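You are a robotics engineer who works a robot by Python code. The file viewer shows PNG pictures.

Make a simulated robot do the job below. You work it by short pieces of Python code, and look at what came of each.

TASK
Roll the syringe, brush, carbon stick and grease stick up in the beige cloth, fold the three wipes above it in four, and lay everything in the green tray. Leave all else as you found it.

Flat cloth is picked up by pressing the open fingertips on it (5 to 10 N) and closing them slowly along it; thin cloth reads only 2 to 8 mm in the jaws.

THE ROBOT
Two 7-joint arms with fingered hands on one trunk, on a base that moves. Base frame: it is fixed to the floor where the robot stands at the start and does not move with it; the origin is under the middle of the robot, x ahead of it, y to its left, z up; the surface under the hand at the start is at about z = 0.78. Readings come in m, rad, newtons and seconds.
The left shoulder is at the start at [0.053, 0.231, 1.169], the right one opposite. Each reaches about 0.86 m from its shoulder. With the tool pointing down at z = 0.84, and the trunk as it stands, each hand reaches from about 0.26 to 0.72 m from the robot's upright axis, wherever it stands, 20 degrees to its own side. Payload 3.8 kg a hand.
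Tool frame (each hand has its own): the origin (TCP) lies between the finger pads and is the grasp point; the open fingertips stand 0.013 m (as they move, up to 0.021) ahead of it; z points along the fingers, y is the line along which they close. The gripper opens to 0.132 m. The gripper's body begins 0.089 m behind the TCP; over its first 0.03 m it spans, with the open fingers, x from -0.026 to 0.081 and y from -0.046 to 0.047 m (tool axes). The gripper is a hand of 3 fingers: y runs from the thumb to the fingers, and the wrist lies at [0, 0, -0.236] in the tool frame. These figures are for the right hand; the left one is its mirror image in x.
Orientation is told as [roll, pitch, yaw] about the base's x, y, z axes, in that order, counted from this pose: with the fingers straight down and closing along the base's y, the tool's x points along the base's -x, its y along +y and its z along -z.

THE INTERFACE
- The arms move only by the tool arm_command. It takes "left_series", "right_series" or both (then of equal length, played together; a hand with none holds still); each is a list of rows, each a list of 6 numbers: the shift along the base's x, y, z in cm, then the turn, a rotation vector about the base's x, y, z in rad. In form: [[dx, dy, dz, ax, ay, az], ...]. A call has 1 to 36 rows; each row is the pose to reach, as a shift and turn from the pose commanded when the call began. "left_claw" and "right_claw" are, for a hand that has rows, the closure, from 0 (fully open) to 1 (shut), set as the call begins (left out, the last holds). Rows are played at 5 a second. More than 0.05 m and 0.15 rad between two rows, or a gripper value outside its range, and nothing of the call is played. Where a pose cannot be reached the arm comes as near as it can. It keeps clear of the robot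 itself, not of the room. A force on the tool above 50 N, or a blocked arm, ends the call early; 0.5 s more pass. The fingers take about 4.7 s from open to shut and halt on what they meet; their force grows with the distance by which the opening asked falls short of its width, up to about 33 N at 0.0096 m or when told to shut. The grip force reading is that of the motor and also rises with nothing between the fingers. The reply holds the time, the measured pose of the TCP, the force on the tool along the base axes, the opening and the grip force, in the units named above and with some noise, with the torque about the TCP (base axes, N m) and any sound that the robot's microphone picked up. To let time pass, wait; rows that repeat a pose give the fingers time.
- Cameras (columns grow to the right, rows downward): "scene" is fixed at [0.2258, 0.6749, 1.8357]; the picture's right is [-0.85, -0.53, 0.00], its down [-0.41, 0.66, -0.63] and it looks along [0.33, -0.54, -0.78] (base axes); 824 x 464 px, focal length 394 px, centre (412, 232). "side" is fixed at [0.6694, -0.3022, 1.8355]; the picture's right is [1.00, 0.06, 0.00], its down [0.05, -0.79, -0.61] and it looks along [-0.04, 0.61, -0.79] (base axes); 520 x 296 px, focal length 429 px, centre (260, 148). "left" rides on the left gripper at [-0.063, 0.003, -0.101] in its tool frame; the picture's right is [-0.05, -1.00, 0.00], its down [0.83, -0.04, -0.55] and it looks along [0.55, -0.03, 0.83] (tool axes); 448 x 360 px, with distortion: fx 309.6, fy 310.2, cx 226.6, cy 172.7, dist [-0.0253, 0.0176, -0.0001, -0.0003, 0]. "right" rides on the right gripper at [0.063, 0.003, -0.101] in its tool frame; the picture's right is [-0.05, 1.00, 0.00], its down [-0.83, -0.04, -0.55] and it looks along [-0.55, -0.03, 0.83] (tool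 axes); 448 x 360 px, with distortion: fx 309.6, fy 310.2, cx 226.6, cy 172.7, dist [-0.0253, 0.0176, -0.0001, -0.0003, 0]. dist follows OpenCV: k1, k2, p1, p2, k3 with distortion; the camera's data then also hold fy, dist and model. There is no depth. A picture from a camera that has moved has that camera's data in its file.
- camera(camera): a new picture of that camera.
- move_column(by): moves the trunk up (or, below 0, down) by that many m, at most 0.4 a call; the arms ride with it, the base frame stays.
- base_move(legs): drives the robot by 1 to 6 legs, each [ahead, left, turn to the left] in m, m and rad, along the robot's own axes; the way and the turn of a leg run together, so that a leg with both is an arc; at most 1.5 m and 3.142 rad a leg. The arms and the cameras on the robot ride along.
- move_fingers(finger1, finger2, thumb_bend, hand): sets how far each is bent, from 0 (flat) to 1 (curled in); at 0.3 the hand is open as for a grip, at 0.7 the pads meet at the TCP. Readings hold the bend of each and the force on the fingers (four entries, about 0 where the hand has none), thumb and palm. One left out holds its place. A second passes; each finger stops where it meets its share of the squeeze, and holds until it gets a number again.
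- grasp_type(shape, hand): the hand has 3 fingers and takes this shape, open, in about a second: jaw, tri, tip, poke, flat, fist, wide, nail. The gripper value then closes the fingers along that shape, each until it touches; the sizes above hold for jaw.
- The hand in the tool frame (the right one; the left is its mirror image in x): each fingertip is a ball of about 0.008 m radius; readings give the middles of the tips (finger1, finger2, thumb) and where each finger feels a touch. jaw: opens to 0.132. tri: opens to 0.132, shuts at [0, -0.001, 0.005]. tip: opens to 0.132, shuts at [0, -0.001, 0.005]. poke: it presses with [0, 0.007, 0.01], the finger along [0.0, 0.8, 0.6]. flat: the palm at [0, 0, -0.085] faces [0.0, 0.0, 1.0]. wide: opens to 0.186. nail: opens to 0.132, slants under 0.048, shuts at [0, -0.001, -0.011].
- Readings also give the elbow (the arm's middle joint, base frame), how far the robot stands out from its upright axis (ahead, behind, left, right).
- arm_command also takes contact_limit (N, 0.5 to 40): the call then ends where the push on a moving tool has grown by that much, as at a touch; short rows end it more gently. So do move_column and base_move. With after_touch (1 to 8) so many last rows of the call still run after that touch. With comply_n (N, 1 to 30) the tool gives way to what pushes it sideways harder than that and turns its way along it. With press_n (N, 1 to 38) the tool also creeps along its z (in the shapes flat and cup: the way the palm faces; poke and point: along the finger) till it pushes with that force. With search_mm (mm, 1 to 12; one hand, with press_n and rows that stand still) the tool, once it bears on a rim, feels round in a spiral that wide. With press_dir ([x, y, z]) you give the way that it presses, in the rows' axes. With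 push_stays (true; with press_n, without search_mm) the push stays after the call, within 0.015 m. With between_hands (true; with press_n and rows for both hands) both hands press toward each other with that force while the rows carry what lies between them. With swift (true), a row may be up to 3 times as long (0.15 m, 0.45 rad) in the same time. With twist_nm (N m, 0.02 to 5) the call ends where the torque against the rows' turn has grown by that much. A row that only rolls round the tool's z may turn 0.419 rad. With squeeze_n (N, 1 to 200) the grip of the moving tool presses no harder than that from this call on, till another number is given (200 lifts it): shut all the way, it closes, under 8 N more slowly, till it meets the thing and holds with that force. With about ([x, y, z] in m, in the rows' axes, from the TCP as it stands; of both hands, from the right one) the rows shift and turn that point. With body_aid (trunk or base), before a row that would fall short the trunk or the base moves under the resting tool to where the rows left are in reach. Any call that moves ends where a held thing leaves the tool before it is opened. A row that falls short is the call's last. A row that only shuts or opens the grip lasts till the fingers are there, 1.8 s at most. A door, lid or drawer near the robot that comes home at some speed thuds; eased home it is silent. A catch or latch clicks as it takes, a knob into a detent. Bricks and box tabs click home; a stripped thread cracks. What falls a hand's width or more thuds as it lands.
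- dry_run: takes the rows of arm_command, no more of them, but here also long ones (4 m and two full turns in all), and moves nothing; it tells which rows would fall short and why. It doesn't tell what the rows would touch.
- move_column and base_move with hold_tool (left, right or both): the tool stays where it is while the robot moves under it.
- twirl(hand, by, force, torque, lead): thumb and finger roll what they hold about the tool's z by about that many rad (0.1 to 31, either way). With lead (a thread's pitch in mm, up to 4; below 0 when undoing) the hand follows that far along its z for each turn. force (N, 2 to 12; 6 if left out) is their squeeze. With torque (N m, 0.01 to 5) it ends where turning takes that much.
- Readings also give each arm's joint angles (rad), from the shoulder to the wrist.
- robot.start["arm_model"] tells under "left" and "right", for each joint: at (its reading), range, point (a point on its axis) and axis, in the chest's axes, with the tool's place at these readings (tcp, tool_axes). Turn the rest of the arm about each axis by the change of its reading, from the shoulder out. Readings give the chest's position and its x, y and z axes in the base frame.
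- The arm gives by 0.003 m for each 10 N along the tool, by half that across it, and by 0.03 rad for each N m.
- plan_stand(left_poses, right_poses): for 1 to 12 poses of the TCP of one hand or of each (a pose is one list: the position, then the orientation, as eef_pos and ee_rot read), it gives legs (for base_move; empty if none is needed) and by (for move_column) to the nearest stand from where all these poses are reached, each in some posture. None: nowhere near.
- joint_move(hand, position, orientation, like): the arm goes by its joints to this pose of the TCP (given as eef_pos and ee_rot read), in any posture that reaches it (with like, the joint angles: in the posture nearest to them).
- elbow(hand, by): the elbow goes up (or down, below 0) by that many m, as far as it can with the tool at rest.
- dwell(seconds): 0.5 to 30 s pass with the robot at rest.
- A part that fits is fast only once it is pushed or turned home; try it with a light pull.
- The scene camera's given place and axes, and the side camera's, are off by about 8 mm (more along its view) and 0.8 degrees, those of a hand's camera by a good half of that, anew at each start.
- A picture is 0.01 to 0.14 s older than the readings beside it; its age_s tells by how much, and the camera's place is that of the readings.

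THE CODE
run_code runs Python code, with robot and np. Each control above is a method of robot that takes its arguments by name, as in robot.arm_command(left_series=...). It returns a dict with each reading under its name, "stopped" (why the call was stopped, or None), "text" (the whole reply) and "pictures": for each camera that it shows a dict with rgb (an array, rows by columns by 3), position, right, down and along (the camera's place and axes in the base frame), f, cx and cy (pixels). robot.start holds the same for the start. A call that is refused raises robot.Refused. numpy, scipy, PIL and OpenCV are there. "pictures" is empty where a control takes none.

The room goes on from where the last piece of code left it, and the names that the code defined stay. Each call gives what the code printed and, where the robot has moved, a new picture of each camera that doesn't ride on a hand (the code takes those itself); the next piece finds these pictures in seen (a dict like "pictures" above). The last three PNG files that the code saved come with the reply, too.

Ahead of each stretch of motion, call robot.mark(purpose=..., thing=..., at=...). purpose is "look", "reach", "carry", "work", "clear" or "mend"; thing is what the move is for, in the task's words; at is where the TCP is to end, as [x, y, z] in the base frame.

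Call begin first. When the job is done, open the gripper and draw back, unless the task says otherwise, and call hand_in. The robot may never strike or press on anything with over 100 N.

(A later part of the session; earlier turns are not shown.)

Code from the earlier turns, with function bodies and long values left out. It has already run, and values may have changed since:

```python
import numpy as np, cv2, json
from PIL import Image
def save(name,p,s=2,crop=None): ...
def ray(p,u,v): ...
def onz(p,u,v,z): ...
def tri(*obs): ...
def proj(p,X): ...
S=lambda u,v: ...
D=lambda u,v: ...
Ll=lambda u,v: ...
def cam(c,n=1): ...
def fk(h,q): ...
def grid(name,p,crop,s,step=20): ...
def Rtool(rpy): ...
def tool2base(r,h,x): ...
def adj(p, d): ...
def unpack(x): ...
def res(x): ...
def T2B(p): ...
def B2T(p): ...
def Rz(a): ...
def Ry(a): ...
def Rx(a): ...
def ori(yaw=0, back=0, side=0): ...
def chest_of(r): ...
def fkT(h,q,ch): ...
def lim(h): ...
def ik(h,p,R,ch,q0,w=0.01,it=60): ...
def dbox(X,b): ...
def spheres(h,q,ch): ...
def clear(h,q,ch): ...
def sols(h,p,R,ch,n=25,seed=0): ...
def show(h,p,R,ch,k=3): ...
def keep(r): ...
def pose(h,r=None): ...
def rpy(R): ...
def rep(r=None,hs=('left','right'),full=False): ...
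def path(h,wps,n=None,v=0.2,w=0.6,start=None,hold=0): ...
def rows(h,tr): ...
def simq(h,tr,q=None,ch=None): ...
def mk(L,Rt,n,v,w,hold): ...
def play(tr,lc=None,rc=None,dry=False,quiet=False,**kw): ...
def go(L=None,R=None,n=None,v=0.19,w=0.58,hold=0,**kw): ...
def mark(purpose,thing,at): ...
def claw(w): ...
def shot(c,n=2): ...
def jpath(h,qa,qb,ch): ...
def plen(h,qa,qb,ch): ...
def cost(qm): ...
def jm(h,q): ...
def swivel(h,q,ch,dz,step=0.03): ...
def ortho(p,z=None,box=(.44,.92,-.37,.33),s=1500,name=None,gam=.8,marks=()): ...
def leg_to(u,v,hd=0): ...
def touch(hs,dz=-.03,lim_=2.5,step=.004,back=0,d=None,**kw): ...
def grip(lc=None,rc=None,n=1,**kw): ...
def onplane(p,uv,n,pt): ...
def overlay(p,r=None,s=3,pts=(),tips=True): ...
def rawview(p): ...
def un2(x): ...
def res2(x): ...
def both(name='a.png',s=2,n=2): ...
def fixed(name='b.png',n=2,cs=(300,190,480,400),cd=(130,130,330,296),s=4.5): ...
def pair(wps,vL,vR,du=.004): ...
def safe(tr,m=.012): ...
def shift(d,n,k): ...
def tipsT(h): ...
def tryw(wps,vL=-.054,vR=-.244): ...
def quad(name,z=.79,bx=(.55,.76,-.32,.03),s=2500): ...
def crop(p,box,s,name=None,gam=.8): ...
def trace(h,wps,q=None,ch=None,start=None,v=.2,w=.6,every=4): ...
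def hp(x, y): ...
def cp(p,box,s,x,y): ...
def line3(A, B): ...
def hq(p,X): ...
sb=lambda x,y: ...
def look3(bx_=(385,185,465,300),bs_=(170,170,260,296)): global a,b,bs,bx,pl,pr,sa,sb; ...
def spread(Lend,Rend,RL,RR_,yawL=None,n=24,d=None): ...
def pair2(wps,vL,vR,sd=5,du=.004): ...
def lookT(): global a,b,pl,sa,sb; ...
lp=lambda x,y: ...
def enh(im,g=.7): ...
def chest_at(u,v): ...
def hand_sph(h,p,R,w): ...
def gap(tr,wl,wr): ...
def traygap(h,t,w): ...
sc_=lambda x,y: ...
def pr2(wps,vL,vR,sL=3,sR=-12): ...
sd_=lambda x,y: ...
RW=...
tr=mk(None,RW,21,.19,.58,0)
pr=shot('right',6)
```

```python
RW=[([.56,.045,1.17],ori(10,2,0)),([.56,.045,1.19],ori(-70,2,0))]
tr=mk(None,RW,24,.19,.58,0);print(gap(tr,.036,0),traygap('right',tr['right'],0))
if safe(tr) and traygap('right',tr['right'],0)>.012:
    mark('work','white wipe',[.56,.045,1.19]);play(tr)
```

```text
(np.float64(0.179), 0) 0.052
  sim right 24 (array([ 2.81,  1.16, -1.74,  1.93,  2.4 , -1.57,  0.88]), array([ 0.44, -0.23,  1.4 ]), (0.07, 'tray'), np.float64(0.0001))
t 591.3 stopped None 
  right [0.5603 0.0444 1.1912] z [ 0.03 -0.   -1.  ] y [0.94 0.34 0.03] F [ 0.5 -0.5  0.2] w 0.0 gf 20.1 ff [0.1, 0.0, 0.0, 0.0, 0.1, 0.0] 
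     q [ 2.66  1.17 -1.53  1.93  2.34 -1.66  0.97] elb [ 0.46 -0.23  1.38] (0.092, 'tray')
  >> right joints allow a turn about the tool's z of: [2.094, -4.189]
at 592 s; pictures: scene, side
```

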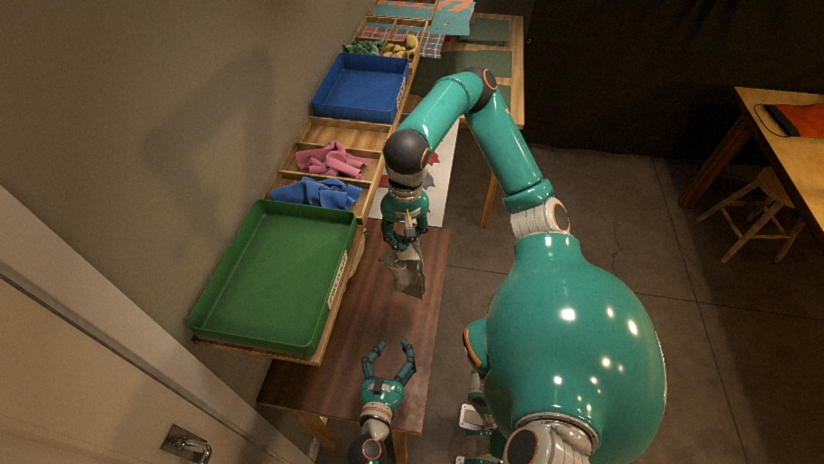

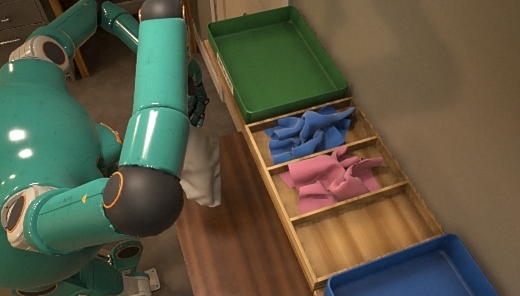

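```python
look3((350,220,450,370),(140,80,260,230))
```

```text
at 592 s; pictures: h.png, a.png
```

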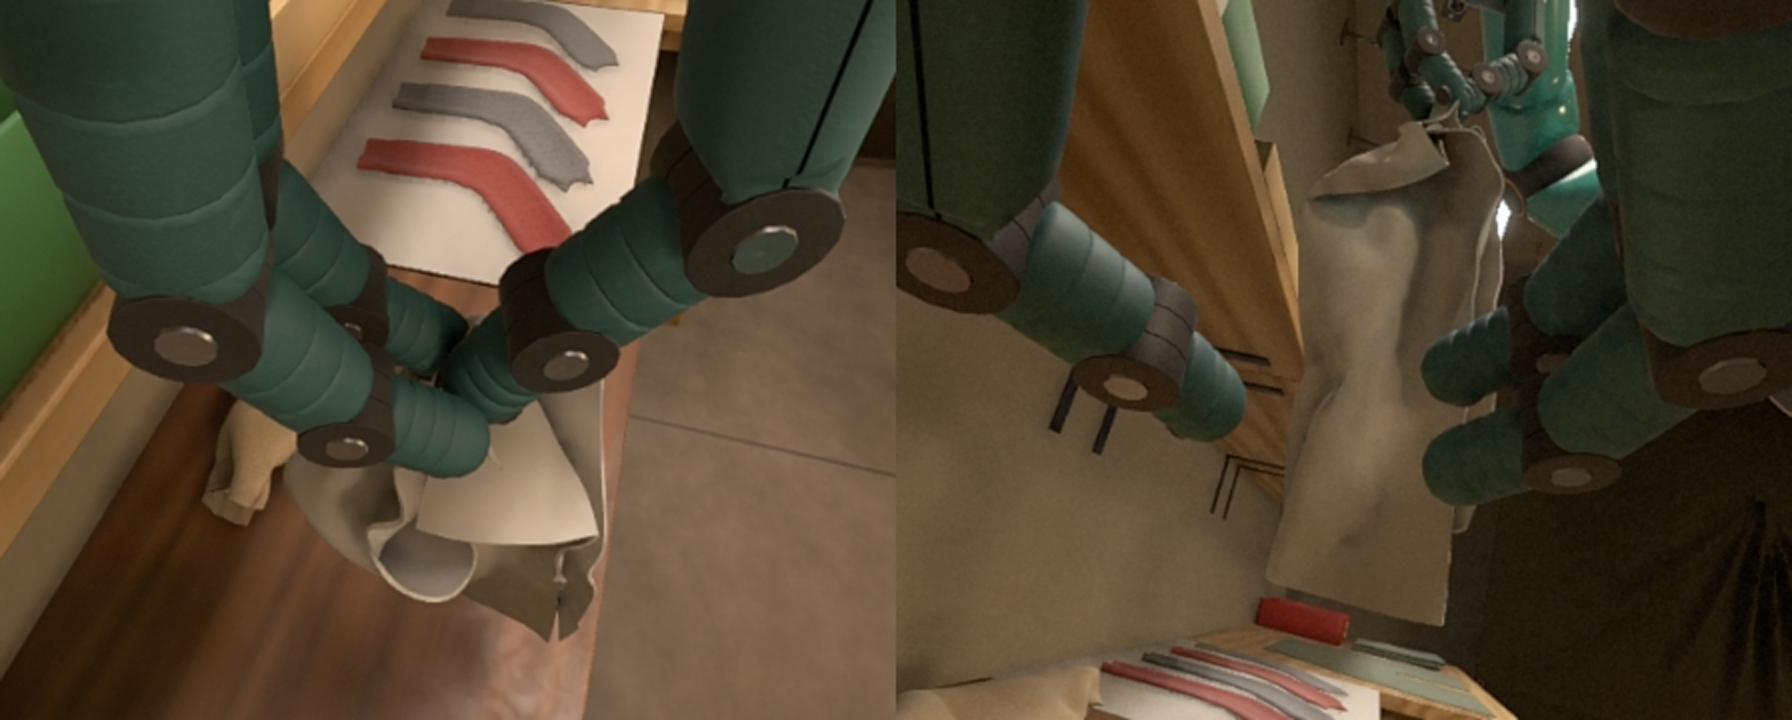

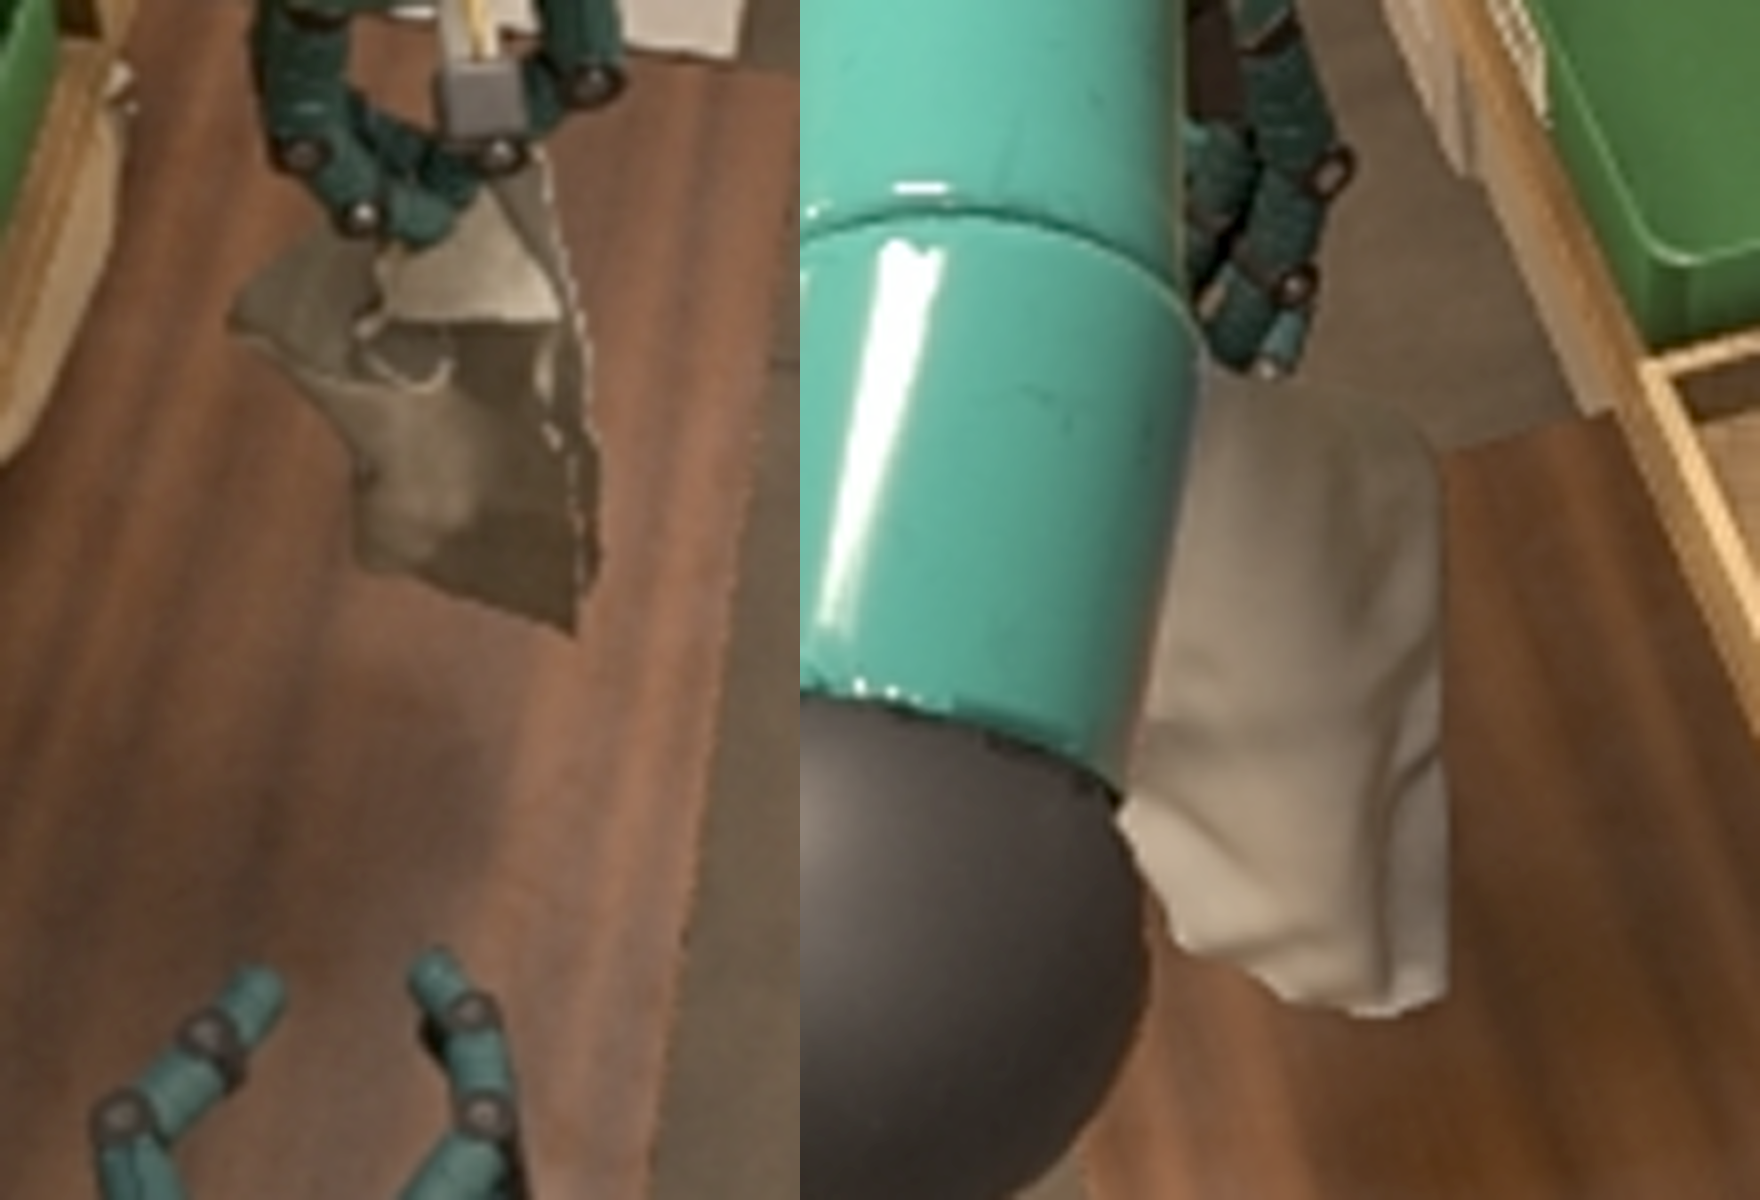

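```python
print('A',tri(hp(550,642),hp(1443,626),sa(575,637)))
print('B',tri(hp(562,640),hp(1460,533),sa(590,585)),tri(hp(562,640),hp(1460,533)))
print('A lower edge',tri(hp(1267,581),sa(358,567)))
print('B lower',tri(hp(594,600),hp(1470,528)))
pl=shot('left',6);pr=shot('right',6)
Image.fromarray(np.hstack([enh(crop(pr,(130,20,230,130),8),.7)[::-1,::-1],enh(crop(pl,(140,30,270,140),8),.7)[::-1,::-1]])).save('d.png')
```

```text
A (array([0.5173, 0.0333, 0.9347]), [0.0018604250872447101, 0.0005624928620153522, 0.0014709905317551902])
B (array([0.515 , 0.0369, 0.9721]), [0.0029883079398373385, 0.0026437122936256545, 0.002096616409674572]) (array([0.5153, 0.0387, 0.9714]), [0.002428359301289865, 0.002428359301289869])
A lower edge (array([0.5934, 0.0193, 0.9347]), [0.0006676096392451321, 0.0006676096392453925])
B lower (array([0.5067, 0.0174, 0.9774]), [0.004813585697443698, 0.004813585697443747])
at 592 s; pictures: d.png
```

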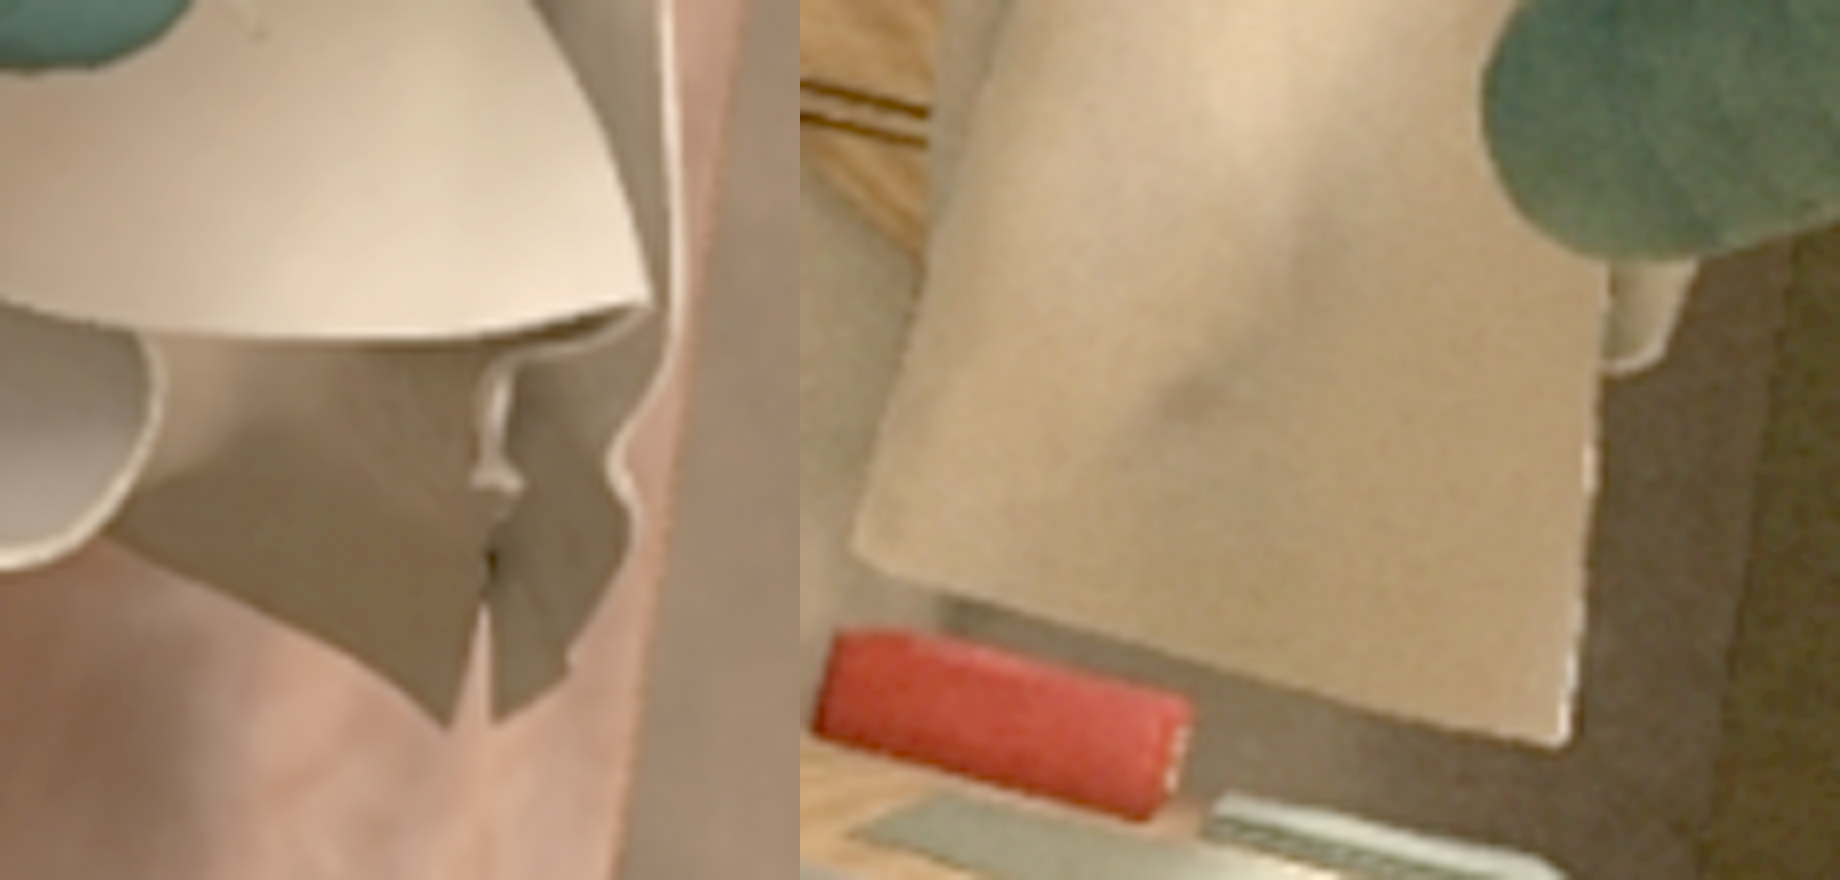

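```python
P0=pose('right')[0];A_=np.array([.5173,.0333,.9347]);P1=np.array([.57,.035,1.19])
An=P1+Rz(-78)@(A_-P0);RgL=ori(96,0,78);G=An+[0,-.017,.017];pre=G-.075*RgL[:,2];print(An,G,pre)
tr=mk([(pre,RgL)],[(P1,ori(-148,2,0))],13,.19,.58,0);print(gap(tr,.036,0),traygap('right',tr['right'],0))
if safe(tr) and traygap('right',tr['right'],0)>.008:
    mark('reach','white wipe',G);play(tr)
```

```text
[0.5502 0.0748 0.9335] [0.5502 0.0578 0.9505] [0.5502 0.1311 0.9661]
(np.float64(0.208), 12) 0.049
  sim left 13 (array([ 1.09,  1.2 , -1.08,  2.33,  2.22, -0.24, -2.55]), array([0.46, 0.65, 1.05]), (0.112, 'shelf'), np.float64(0.0001))
  sim right 13 (array([ 2.85,  1.17, -1.82,  1.91,  2.4 , -1.56,  2.18]), array([ 0.43, -0.23,  1.4 ]), (0.071, 'tray'), np.float64(0.0001))
t 594.6 stopped None 
  left [0.5505 0.1309 0.9658] z [-0.   -0.98 -0.21] y [-0.99 -0.02  0.11] F [-0.1  0.   0.4] w 0.0371 gf 0.1 ff [0.1, 0.0, 0.0, 0.0, 0.0, 0.0] 
     q [ 1.    1.16 -0.98  2.32  2.08 -0.3  -2.41] elb [0.45 0.64 1.04] (0.116, 'table')
  right [0.5697 0.0347 1.189 ] z [ 0.04 -0.   -1.  ] y [ 0.53 -0.85  0.02] F [ 0.6 -0.7 -0.1] w 0.0 gf 19.9 ff [0.0, 0.0, 0.1, 0.0, 0.0, 0.0] 
     q [ 2.67  1.19 -1.6   1.92  2.33 -1.65  2.28] elb [ 0.45 -0.24  1.38] (0.07, 'tray')
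  >> left joints allow a turn about the tool's z of: [0.873, -6.109] | right joints allow a turn about the tool's z of: [0.873, -5.585]
at 595 s; pictures: scene, side
```

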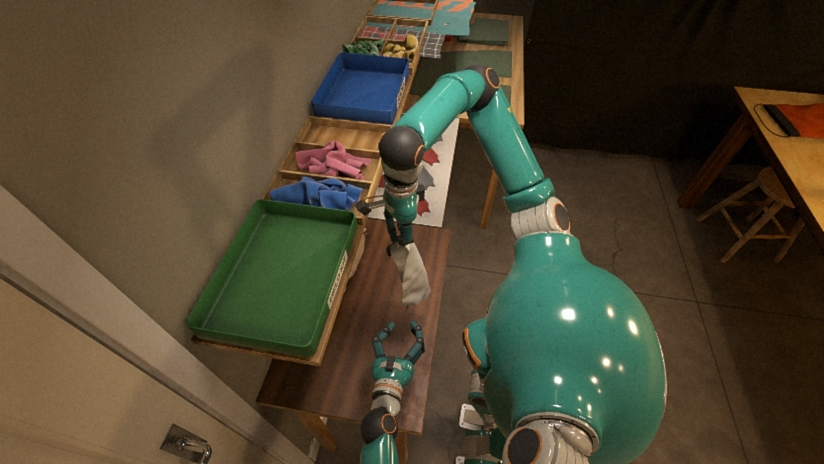

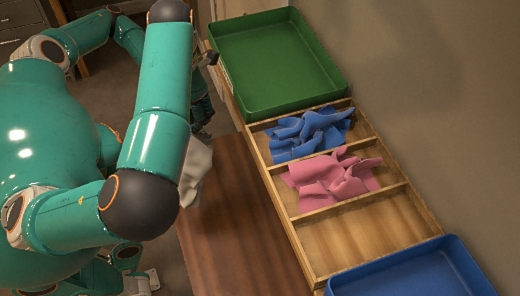

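```python
look3((350,220,450,370),(140,80,260,230))
```

```text
at 595 s; pictures: h.png, a.png
```

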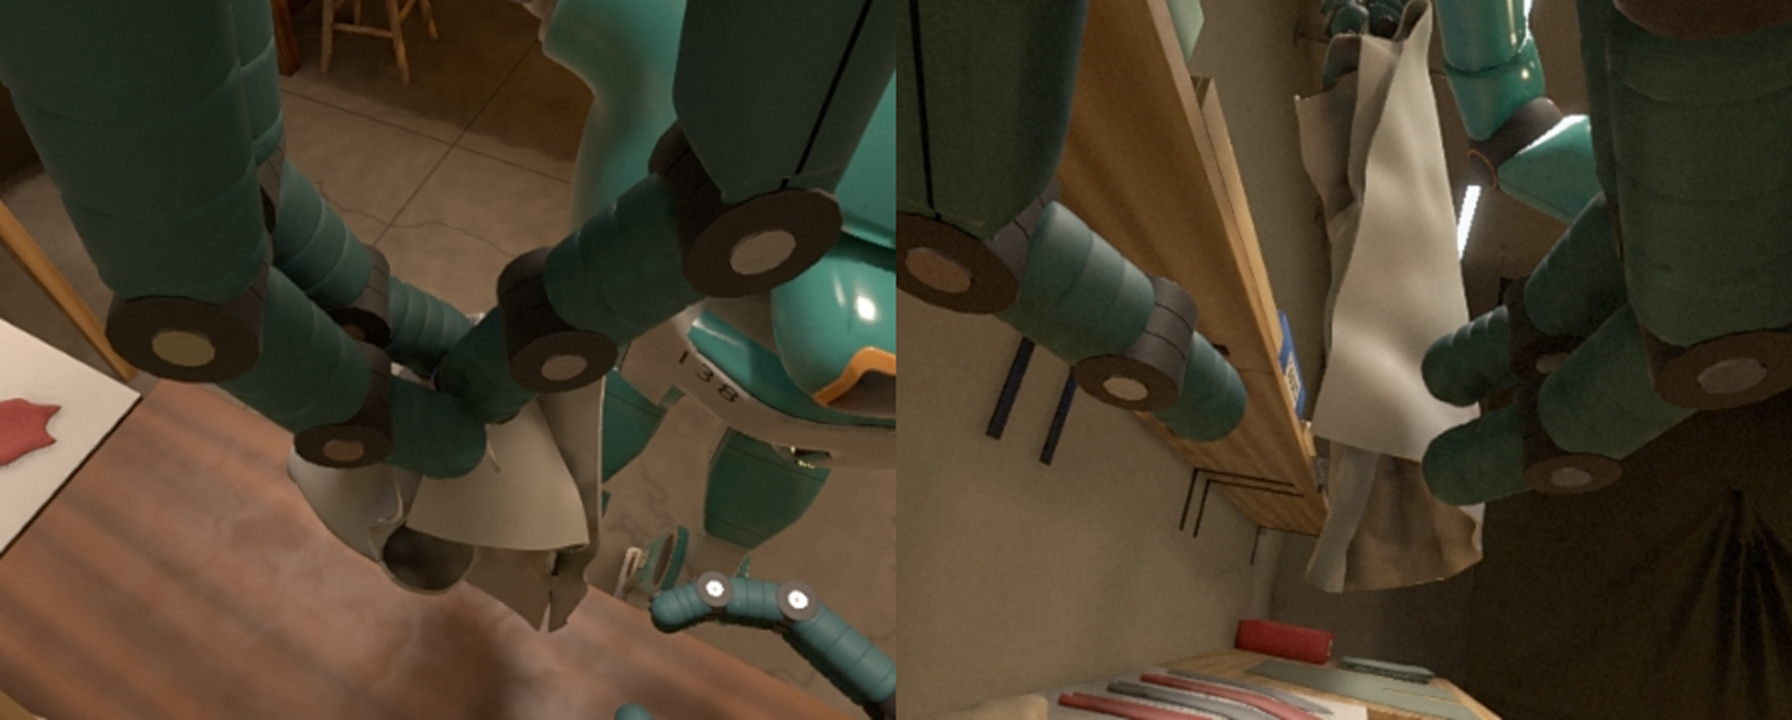

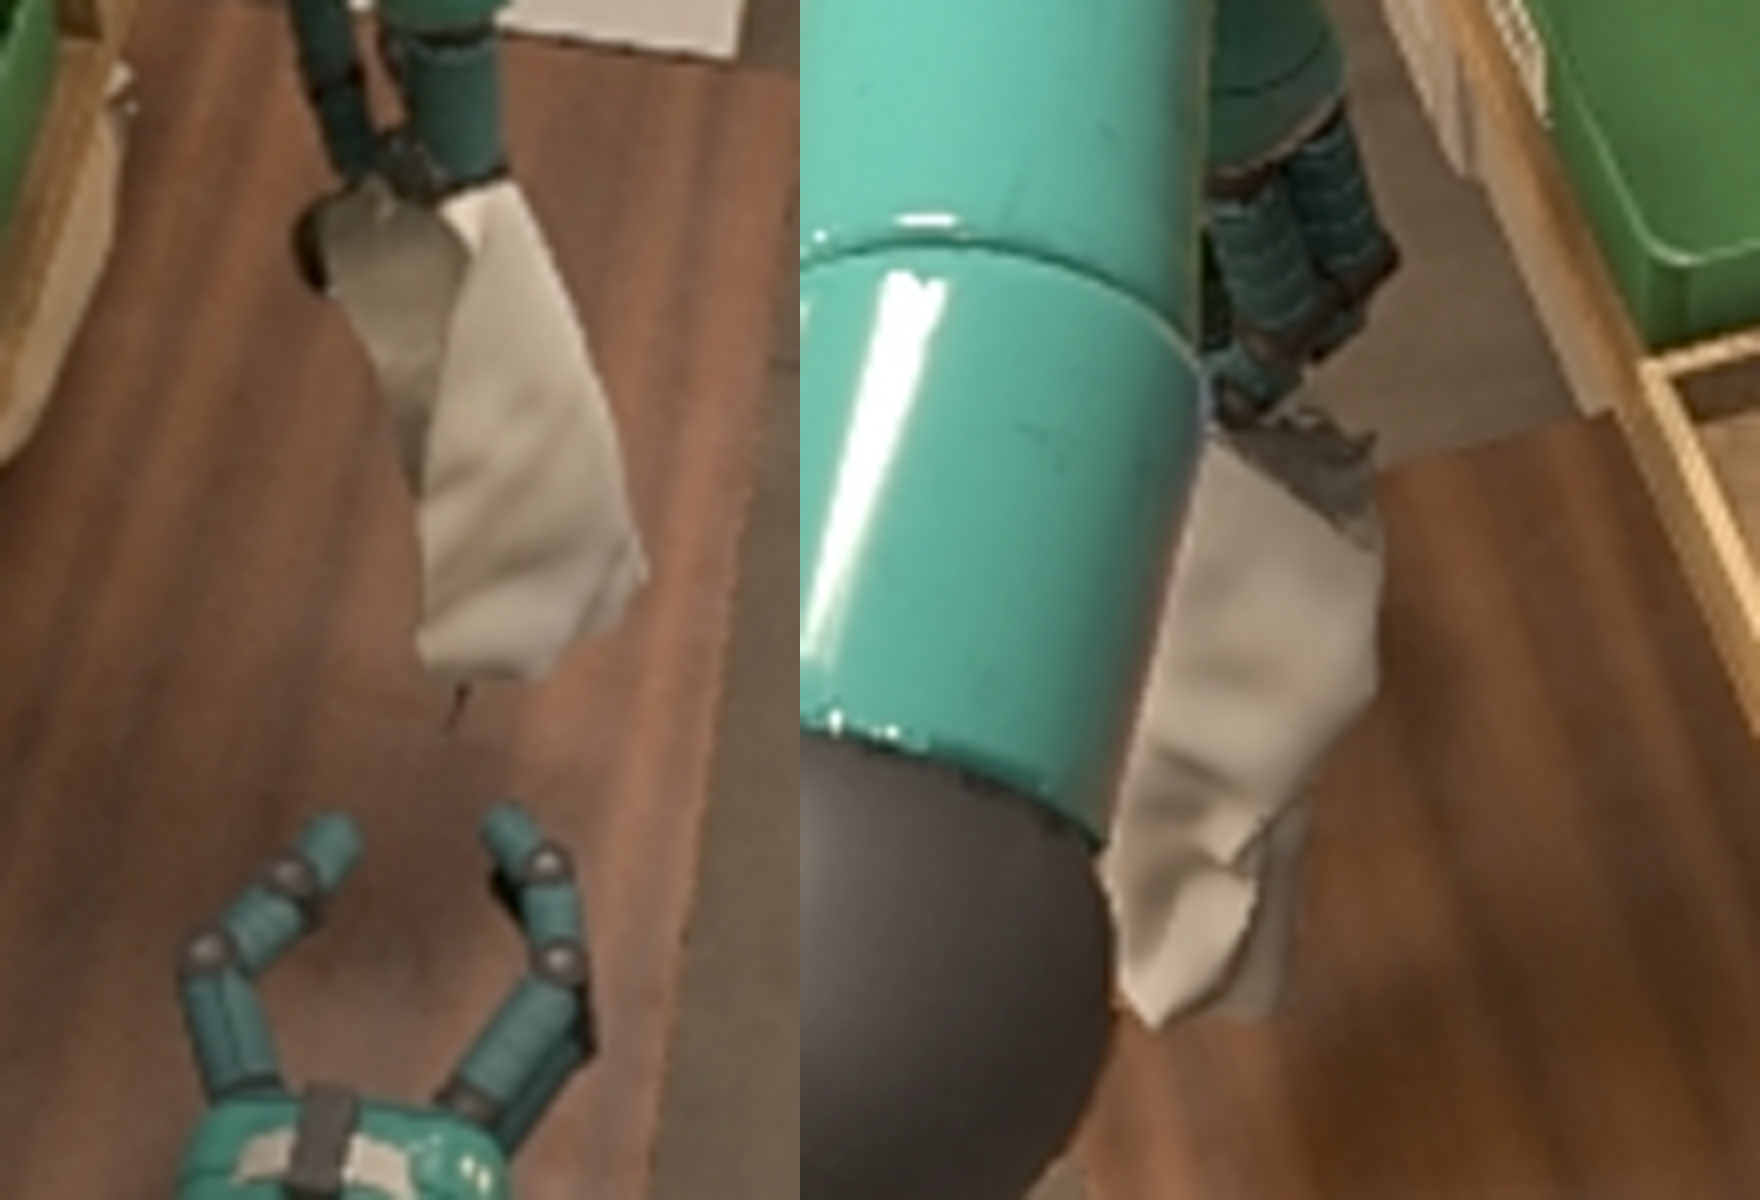

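```python
print('A',tri(hp(540,631),hp(1343,592),sa(443,740)))
print('B',tri(hp(551,631),hp(1311,434),sa(420,660)))
print('A edge',tri(hp(1308,580),sb(1278,1020)))
print(tipsT('left'))
```

```text
A (array([0.5512, 0.0762, 0.9309]), [0.003801859909170737, 0.00648264099659348, 0.003729534360201028])
B (array([0.5611, 0.0759, 0.9741]), [0.004858081986311555, 0.002739810330412621, 0.004714157407043379])
A edge (array([ 0.5519, -0.0077,  0.9341]), [0.009860607637981952, 0.009860607637981767])
[array([0.5235, 0.128 , 0.9559]), array([0.5259, 0.1237, 0.9796]), array([0.5769, 0.1282, 0.9623])]
at 595 s; pictures: none, as the robot has not moved
```

```python
X=tri(hp(540,631),sa(443,740));print(X,hq(pl,X[0]))
print(tri(hp(540,631),hp(1308,580)),tri(hp(540,631),hp(1343,592)),tri(hp(1308,580),sa(443,740)),tri(hp(1343,592),sa(443,740)))
print(hq(pr,tipsT('left')[2]),hq(pr,tipsT('left')[1]))
pl=shot('left',6);Image.fromarray(enh(crop(pl,(140,40,270,170),8),.7)[::-1,::-1]).save('d.png')
```

```text
(array([0.5548, 0.0774, 0.9363]), [0.0009823924005996447, 0.0009823924005996172]) [[1309.  562.]]
(array([0.5545, 0.078 , 0.9316]), [0.0002607581045098955, 0.0002607581045097654]) (array([0.5494, 0.078 , 0.9293]), [0.00480220120406899, 0.004802201204069045]) (array([0.5545, 0.0745, 0.9318]), [6.658030387604988e-05, 6.658030387609786e-05]) (array([0.5497, 0.074 , 0.9308]), [0.004838792366393106, 0.004838792366392924])
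[[628. 719.]] [[664. 606.]]
at 595 s; pictures: d.png
```

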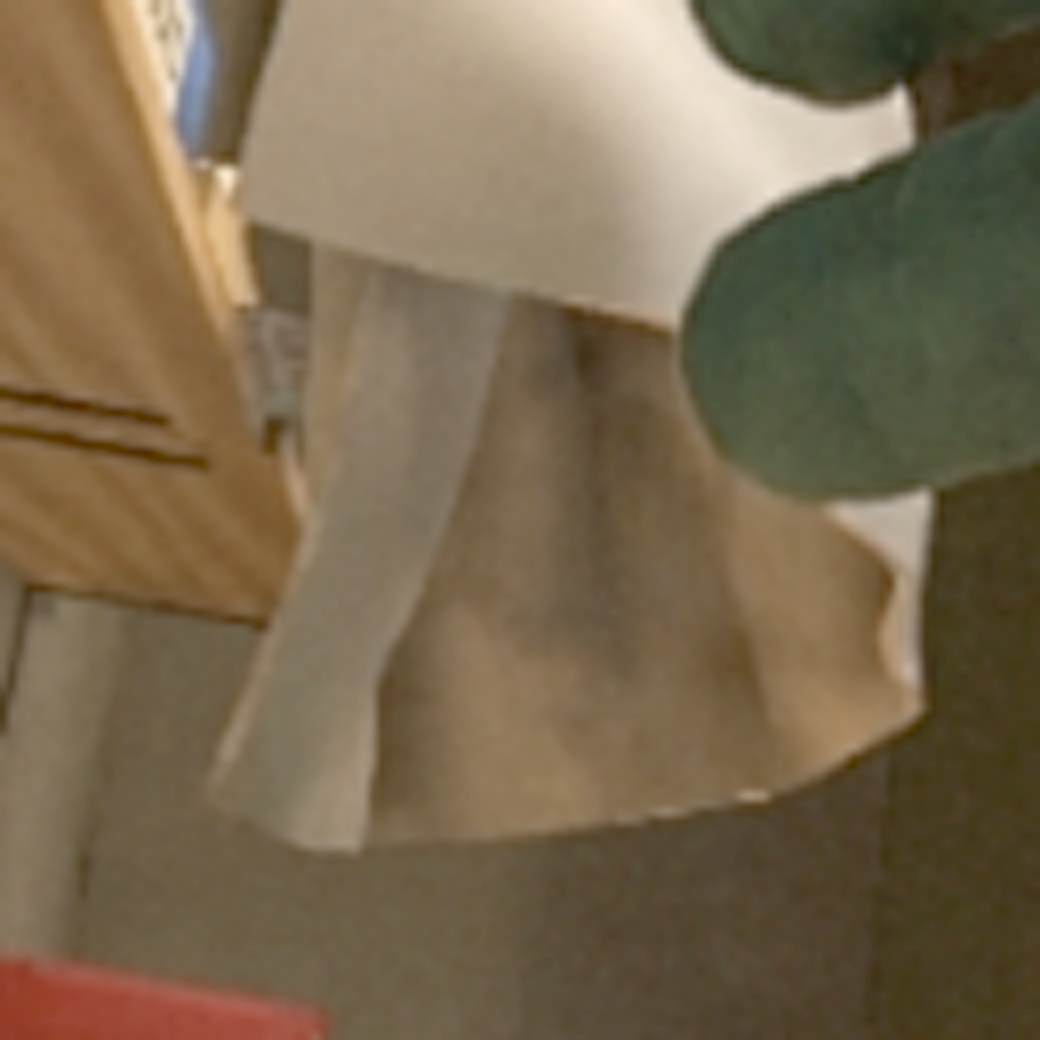

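```python
G=np.array([.552,.057,.949]);RgL=ori(94,0,82)
tr=mk([(G+[0,.035,.002],RgL),(G,RgL)],None,6,.19,.58,0)
if safe(tr):
    mark('reach','white wipe',G);play(tr,lc=claw(.03));grip(lc=1,n=6,squeeze_n=20)
    look3((350,220,450,370),(140,80,260,230))
```

```text
sim left 6 (array([ 1.21,  0.96, -1.27,  2.21,  1.88, -0.07, -2.31]), array([0.51, 0.58, 1.02]), (0.09, 'table'), np.float64(0.0001))
t 596.5 stopped None 
  left [0.5515 0.058  0.9481] z [ 0.   -0.99 -0.14] y [-1.   -0.01  0.06] F [-0.1  0.   0.5] w 0.0313 gf 0.1 ff [0.0, 0.0, 0.0, 0.0, 0.0, 0.0] 
     q [ 1.21  0.96 -1.28  2.22  1.88 -0.06 -2.31] elb [0.51 0.59 1.02] (0.089, 'table')
  >> left joints allow a turn about the tool's z of: [5.411, -6.283]
t 600.1 stopped None 
  left [0.5516 0.0582 0.9484] z [ 0.   -0.99 -0.14] y [-1.   -0.01  0.06] F [-0.1 -0.1  0.4] w 0.0 gf 20.7 ff [0.0, 0.0, 0.0, 0.0, 0.0, 0.0] 
     q [ 1.21  0.96 -1.28  2.22  1.88 -0.06 -2.31] elb [0.51 0.59 1.02] (0.09, 'table')
  >> left joints allow a turn about the tool's z of: [5.411, -6.283]
at 601 s; pictures: scene, side, h.png, a.png
```

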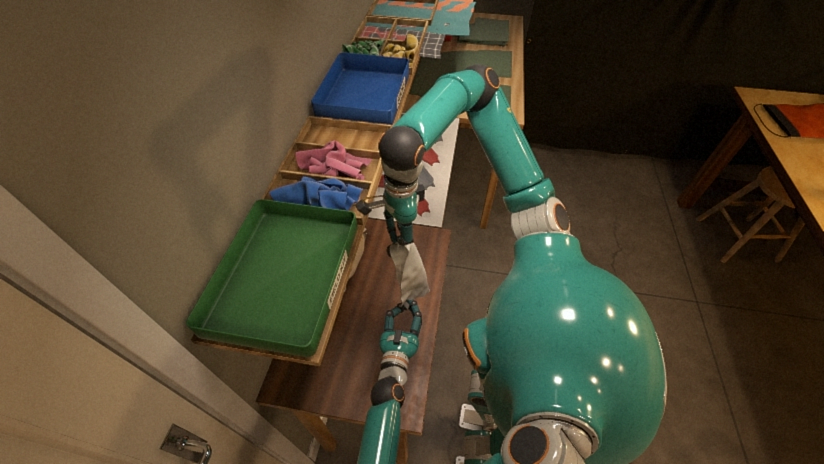

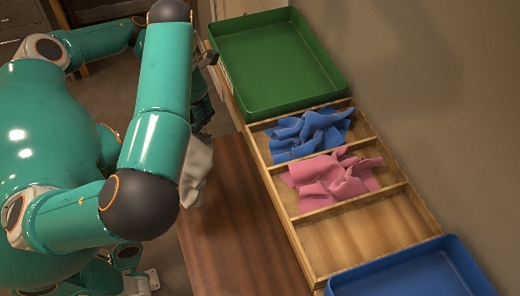

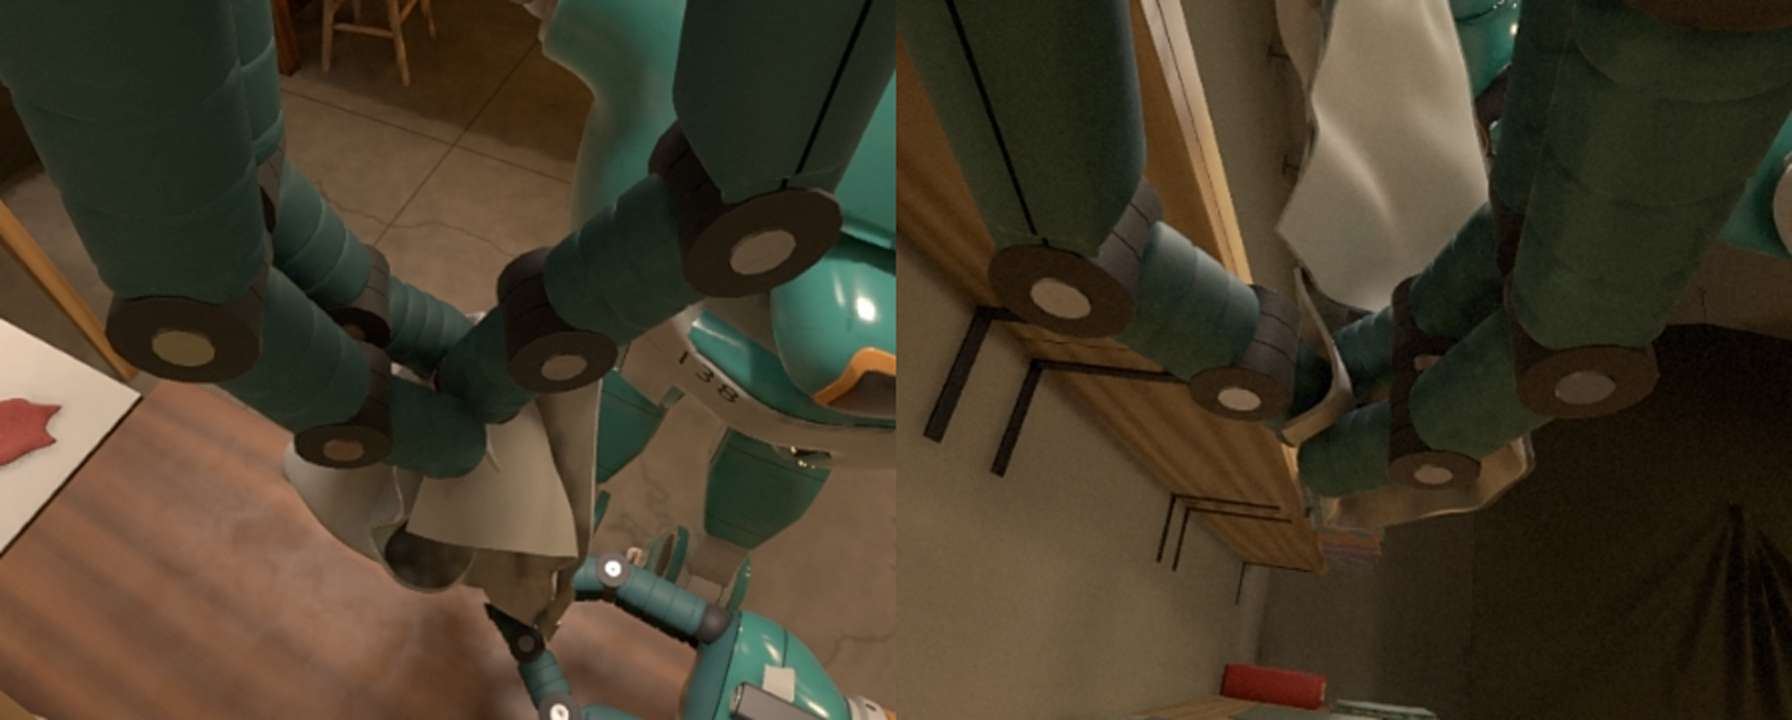

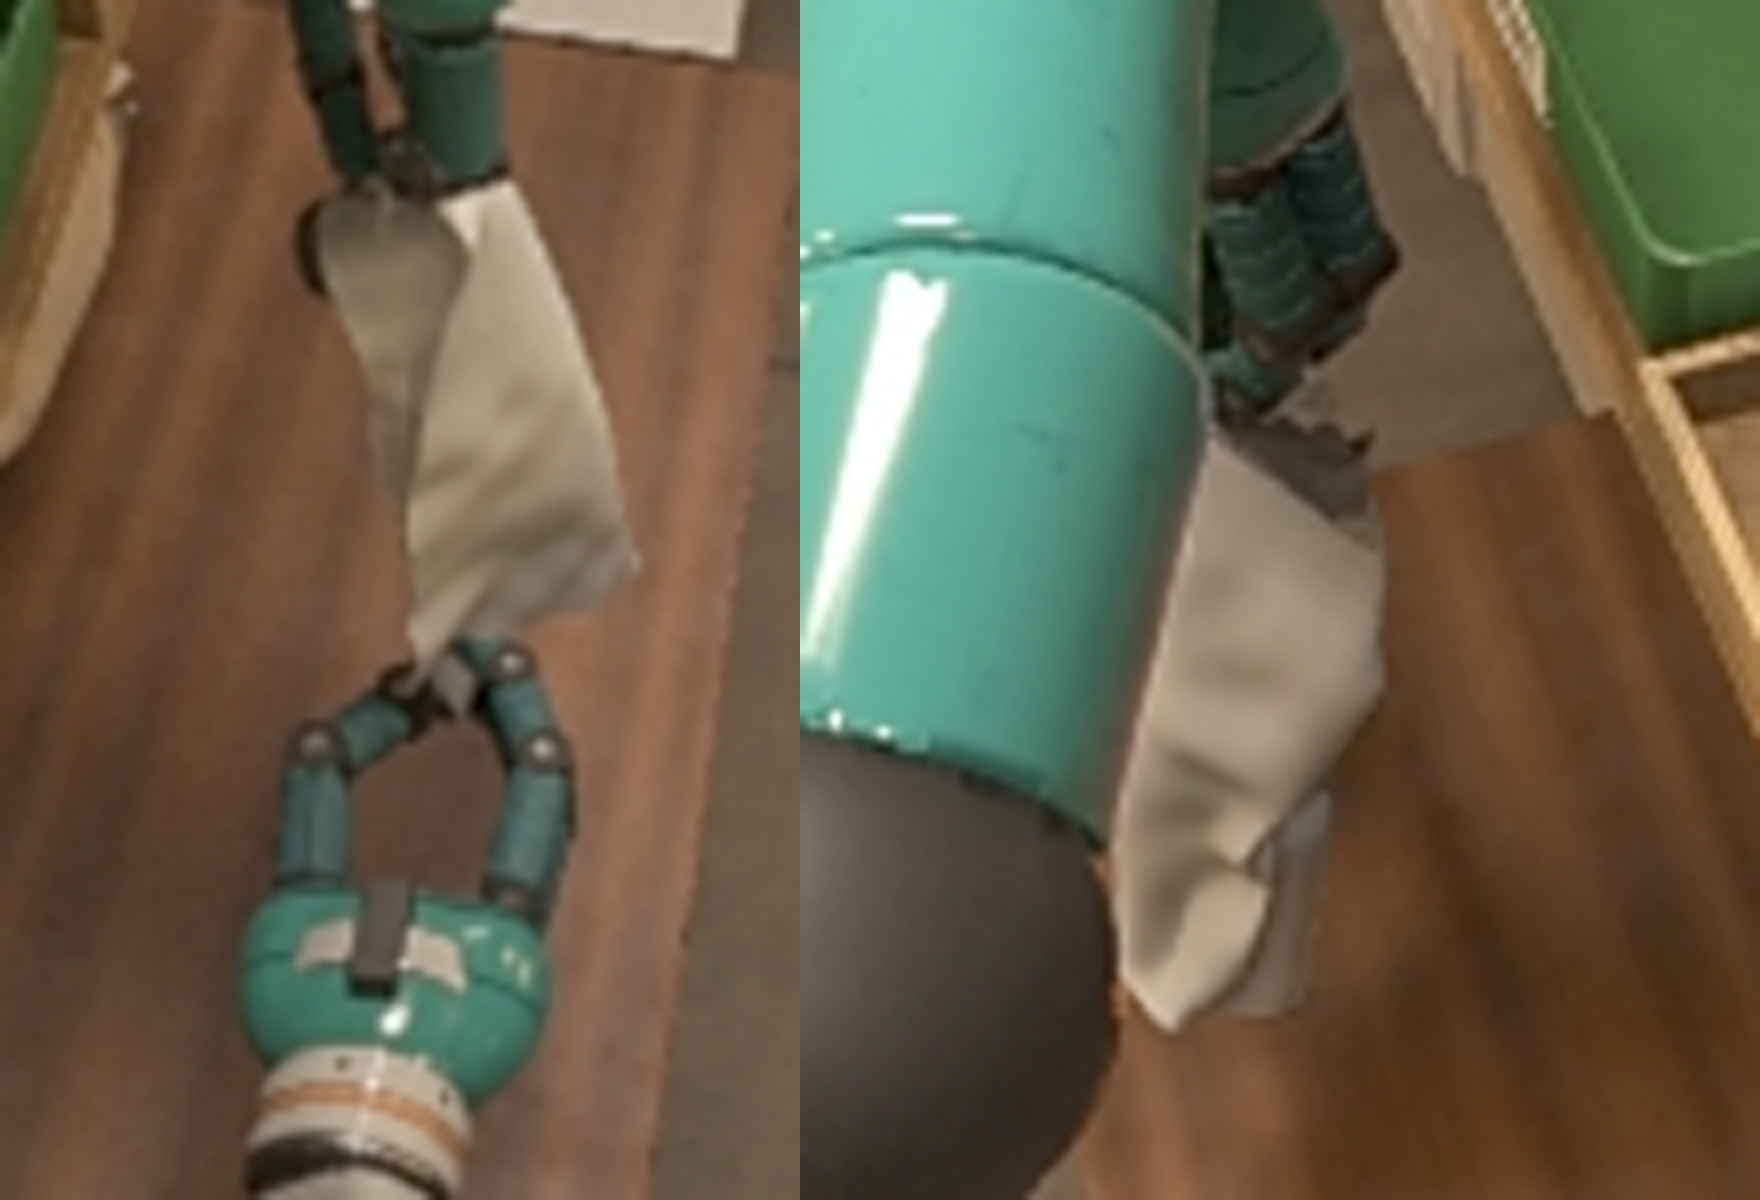

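```python
LW=[([.555,.15,1.0],ori(93,0,58)),([.56,.20,1.10],ori(92,0,28))]
RW=[([.565,.0,1.11],ori(-55,2,-6))]
tr=mk(LW,RW,15,.19,.58,0);print(gap(tr,0,0),traygap('left',tr['left'],0),traygap('right',tr['right'],0),max(np.linalg.norm(a_[0]-b_[0]) for a_,b_ in zip(tr['left'],tr['right'])))
if safe(tr) and gap(tr,0,0)[0]>.02:
    mark('work','white wipe',[.56,.20,1.15]);play(tr)
    LW=[([.56,.205,1.15],ori(92,0,2))]
    RW=[([.565,-.012,1.10],ori(-25,2,-12)),([.563,-.02,1.04],ori(25,0,-40)),([.56,.0,.975],ori(68,0,-74))]
    tl=path('left',LW,9);tr=dict(left=tl+[tl[-1]]*14,right=path('right',RW,23));print(gap(tr,0,.036),traygap('right',tr['right'],.036))
    if safe(tr):
        mark('reach','white wipe',[.56,.12,.96]);play(tr,rc=claw(.036))
```

```text
(np.float64(0.15), 14) 0.045 0.04 0.23991911452901168
  sim left 15 (array([ 2.38,  1.34, -1.53,  2.23,  2.25, -1.02, -1.8 ]), array([0.47, 0.6 , 1.32]), (0.052, 'shelf'), np.float64(0.0001))
  sim right 15 (array([ 2.32,  1.39, -1.36,  2.18,  2.17, -1.54,  0.7 ]), array([ 0.46, -0.3 ,  1.31]), (0.056, 'shelf'), np.float64(0.0001))
t 604.0 stopped None 
  left [0.5602 0.1989 1.1001] z [-0.   -0.47 -0.88] y [-1.   -0.03  0.02] F [-0.1 -0.3 -0.2] w 0.0 gf 19.9 ff [0.1, 0.1, 0.0, 0.0, 0.1, 0.0] 
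     q [ 2.38  1.34 -1.55  2.22  2.26 -1.02 -1.8 ] elb [0.47 0.6  1.32] (0.052, 'shelf')
  right [ 0.5648 -0.      1.1104] z [ 0.03  0.1  -0.99] y [0.82 0.57 0.09] F [ 0.7 -0.3  0. ] w 0.0 gf 19.5 ff [0.0, 0.0, 0.1, 0.0, 0.1, 0.1] 
     q [ 2.3   1.39 -1.35  2.18  2.17 -1.54  0.7 ] elb [ 0.46 -0.3   1.3 ] (0.056, 'shelf')
  >> left joints allow a turn about the tool's z of: [1.396, -5.061] | right joints allow a turn about the tool's z of: [2.443, -3.84]
(np.float64(0.141), 4) 0.034
  sim left 23 (array([ 2.61,  1.03, -1.58,  1.94,  2.33, -1.49, -1.71]), array([0.49, 0.5 , 1.38]), (0.054, 'shelf'), np.float64(0.0))
  sim right 23 (array([ 0.46,  1.57, -0.42,  2.18,  2.79, -0.78, -2.82]), array([ 0.33, -0.4 ,  1.12]), (0.051, 'shelf'), np.float64(0.0001))
t 610.1 stopped None 
  left [0.5598 0.2051 1.1504] z [-0.   -0.03 -1.  ] y [-1.   -0.04  0.  ] F [-0.5 -0.3  0. ] w 0.0 gf 20.0 ff [0.0, 0.0, 0.1, 0.0, 0.0, 0.0] 
     q [ 2.62  1.03 -1.58  1.94  2.33 -1.49 -1.71] elb [0.49 0.5  1.38] (0.069, 'tray')
  right [0.5602 0.0005 0.9746] z [-0.    0.96 -0.27] y [-0.93  0.1   0.36] F [ 3.6 -0.  -2. ] w 0.0368 gf 0.1 ff [0.0, 0.1, 0.0, 0.1, 0.0, 0.1] 
     q [ 0.29  1.11  0.02  2.17  2.25 -1.08 -2.31] elb [ 0.31 -0.37  0.98] (0.093, 'shelf')
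  >> left joints allow a turn about the tool's z of: [1.571, -4.887] | right joints allow a turn about the tool's z of: [5.76, -0.873]
at 610 s; pictures: scene, side
```

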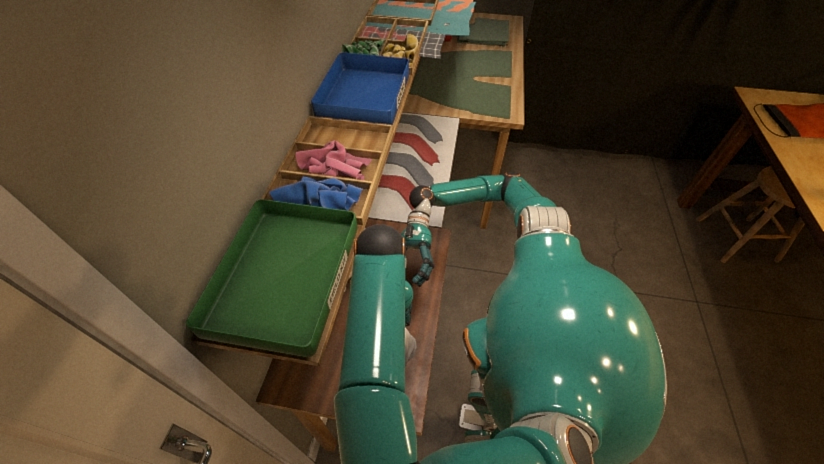

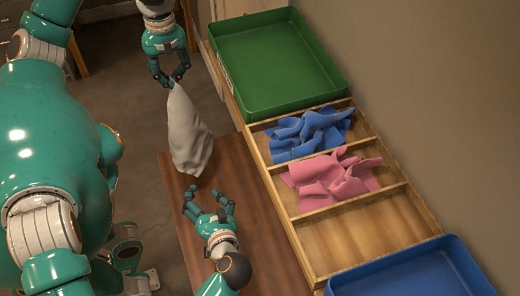

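```python
look3((350,260,450,410),(140,80,260,230))
```

```text
at 615 s; pictures: h.png, a.png
```

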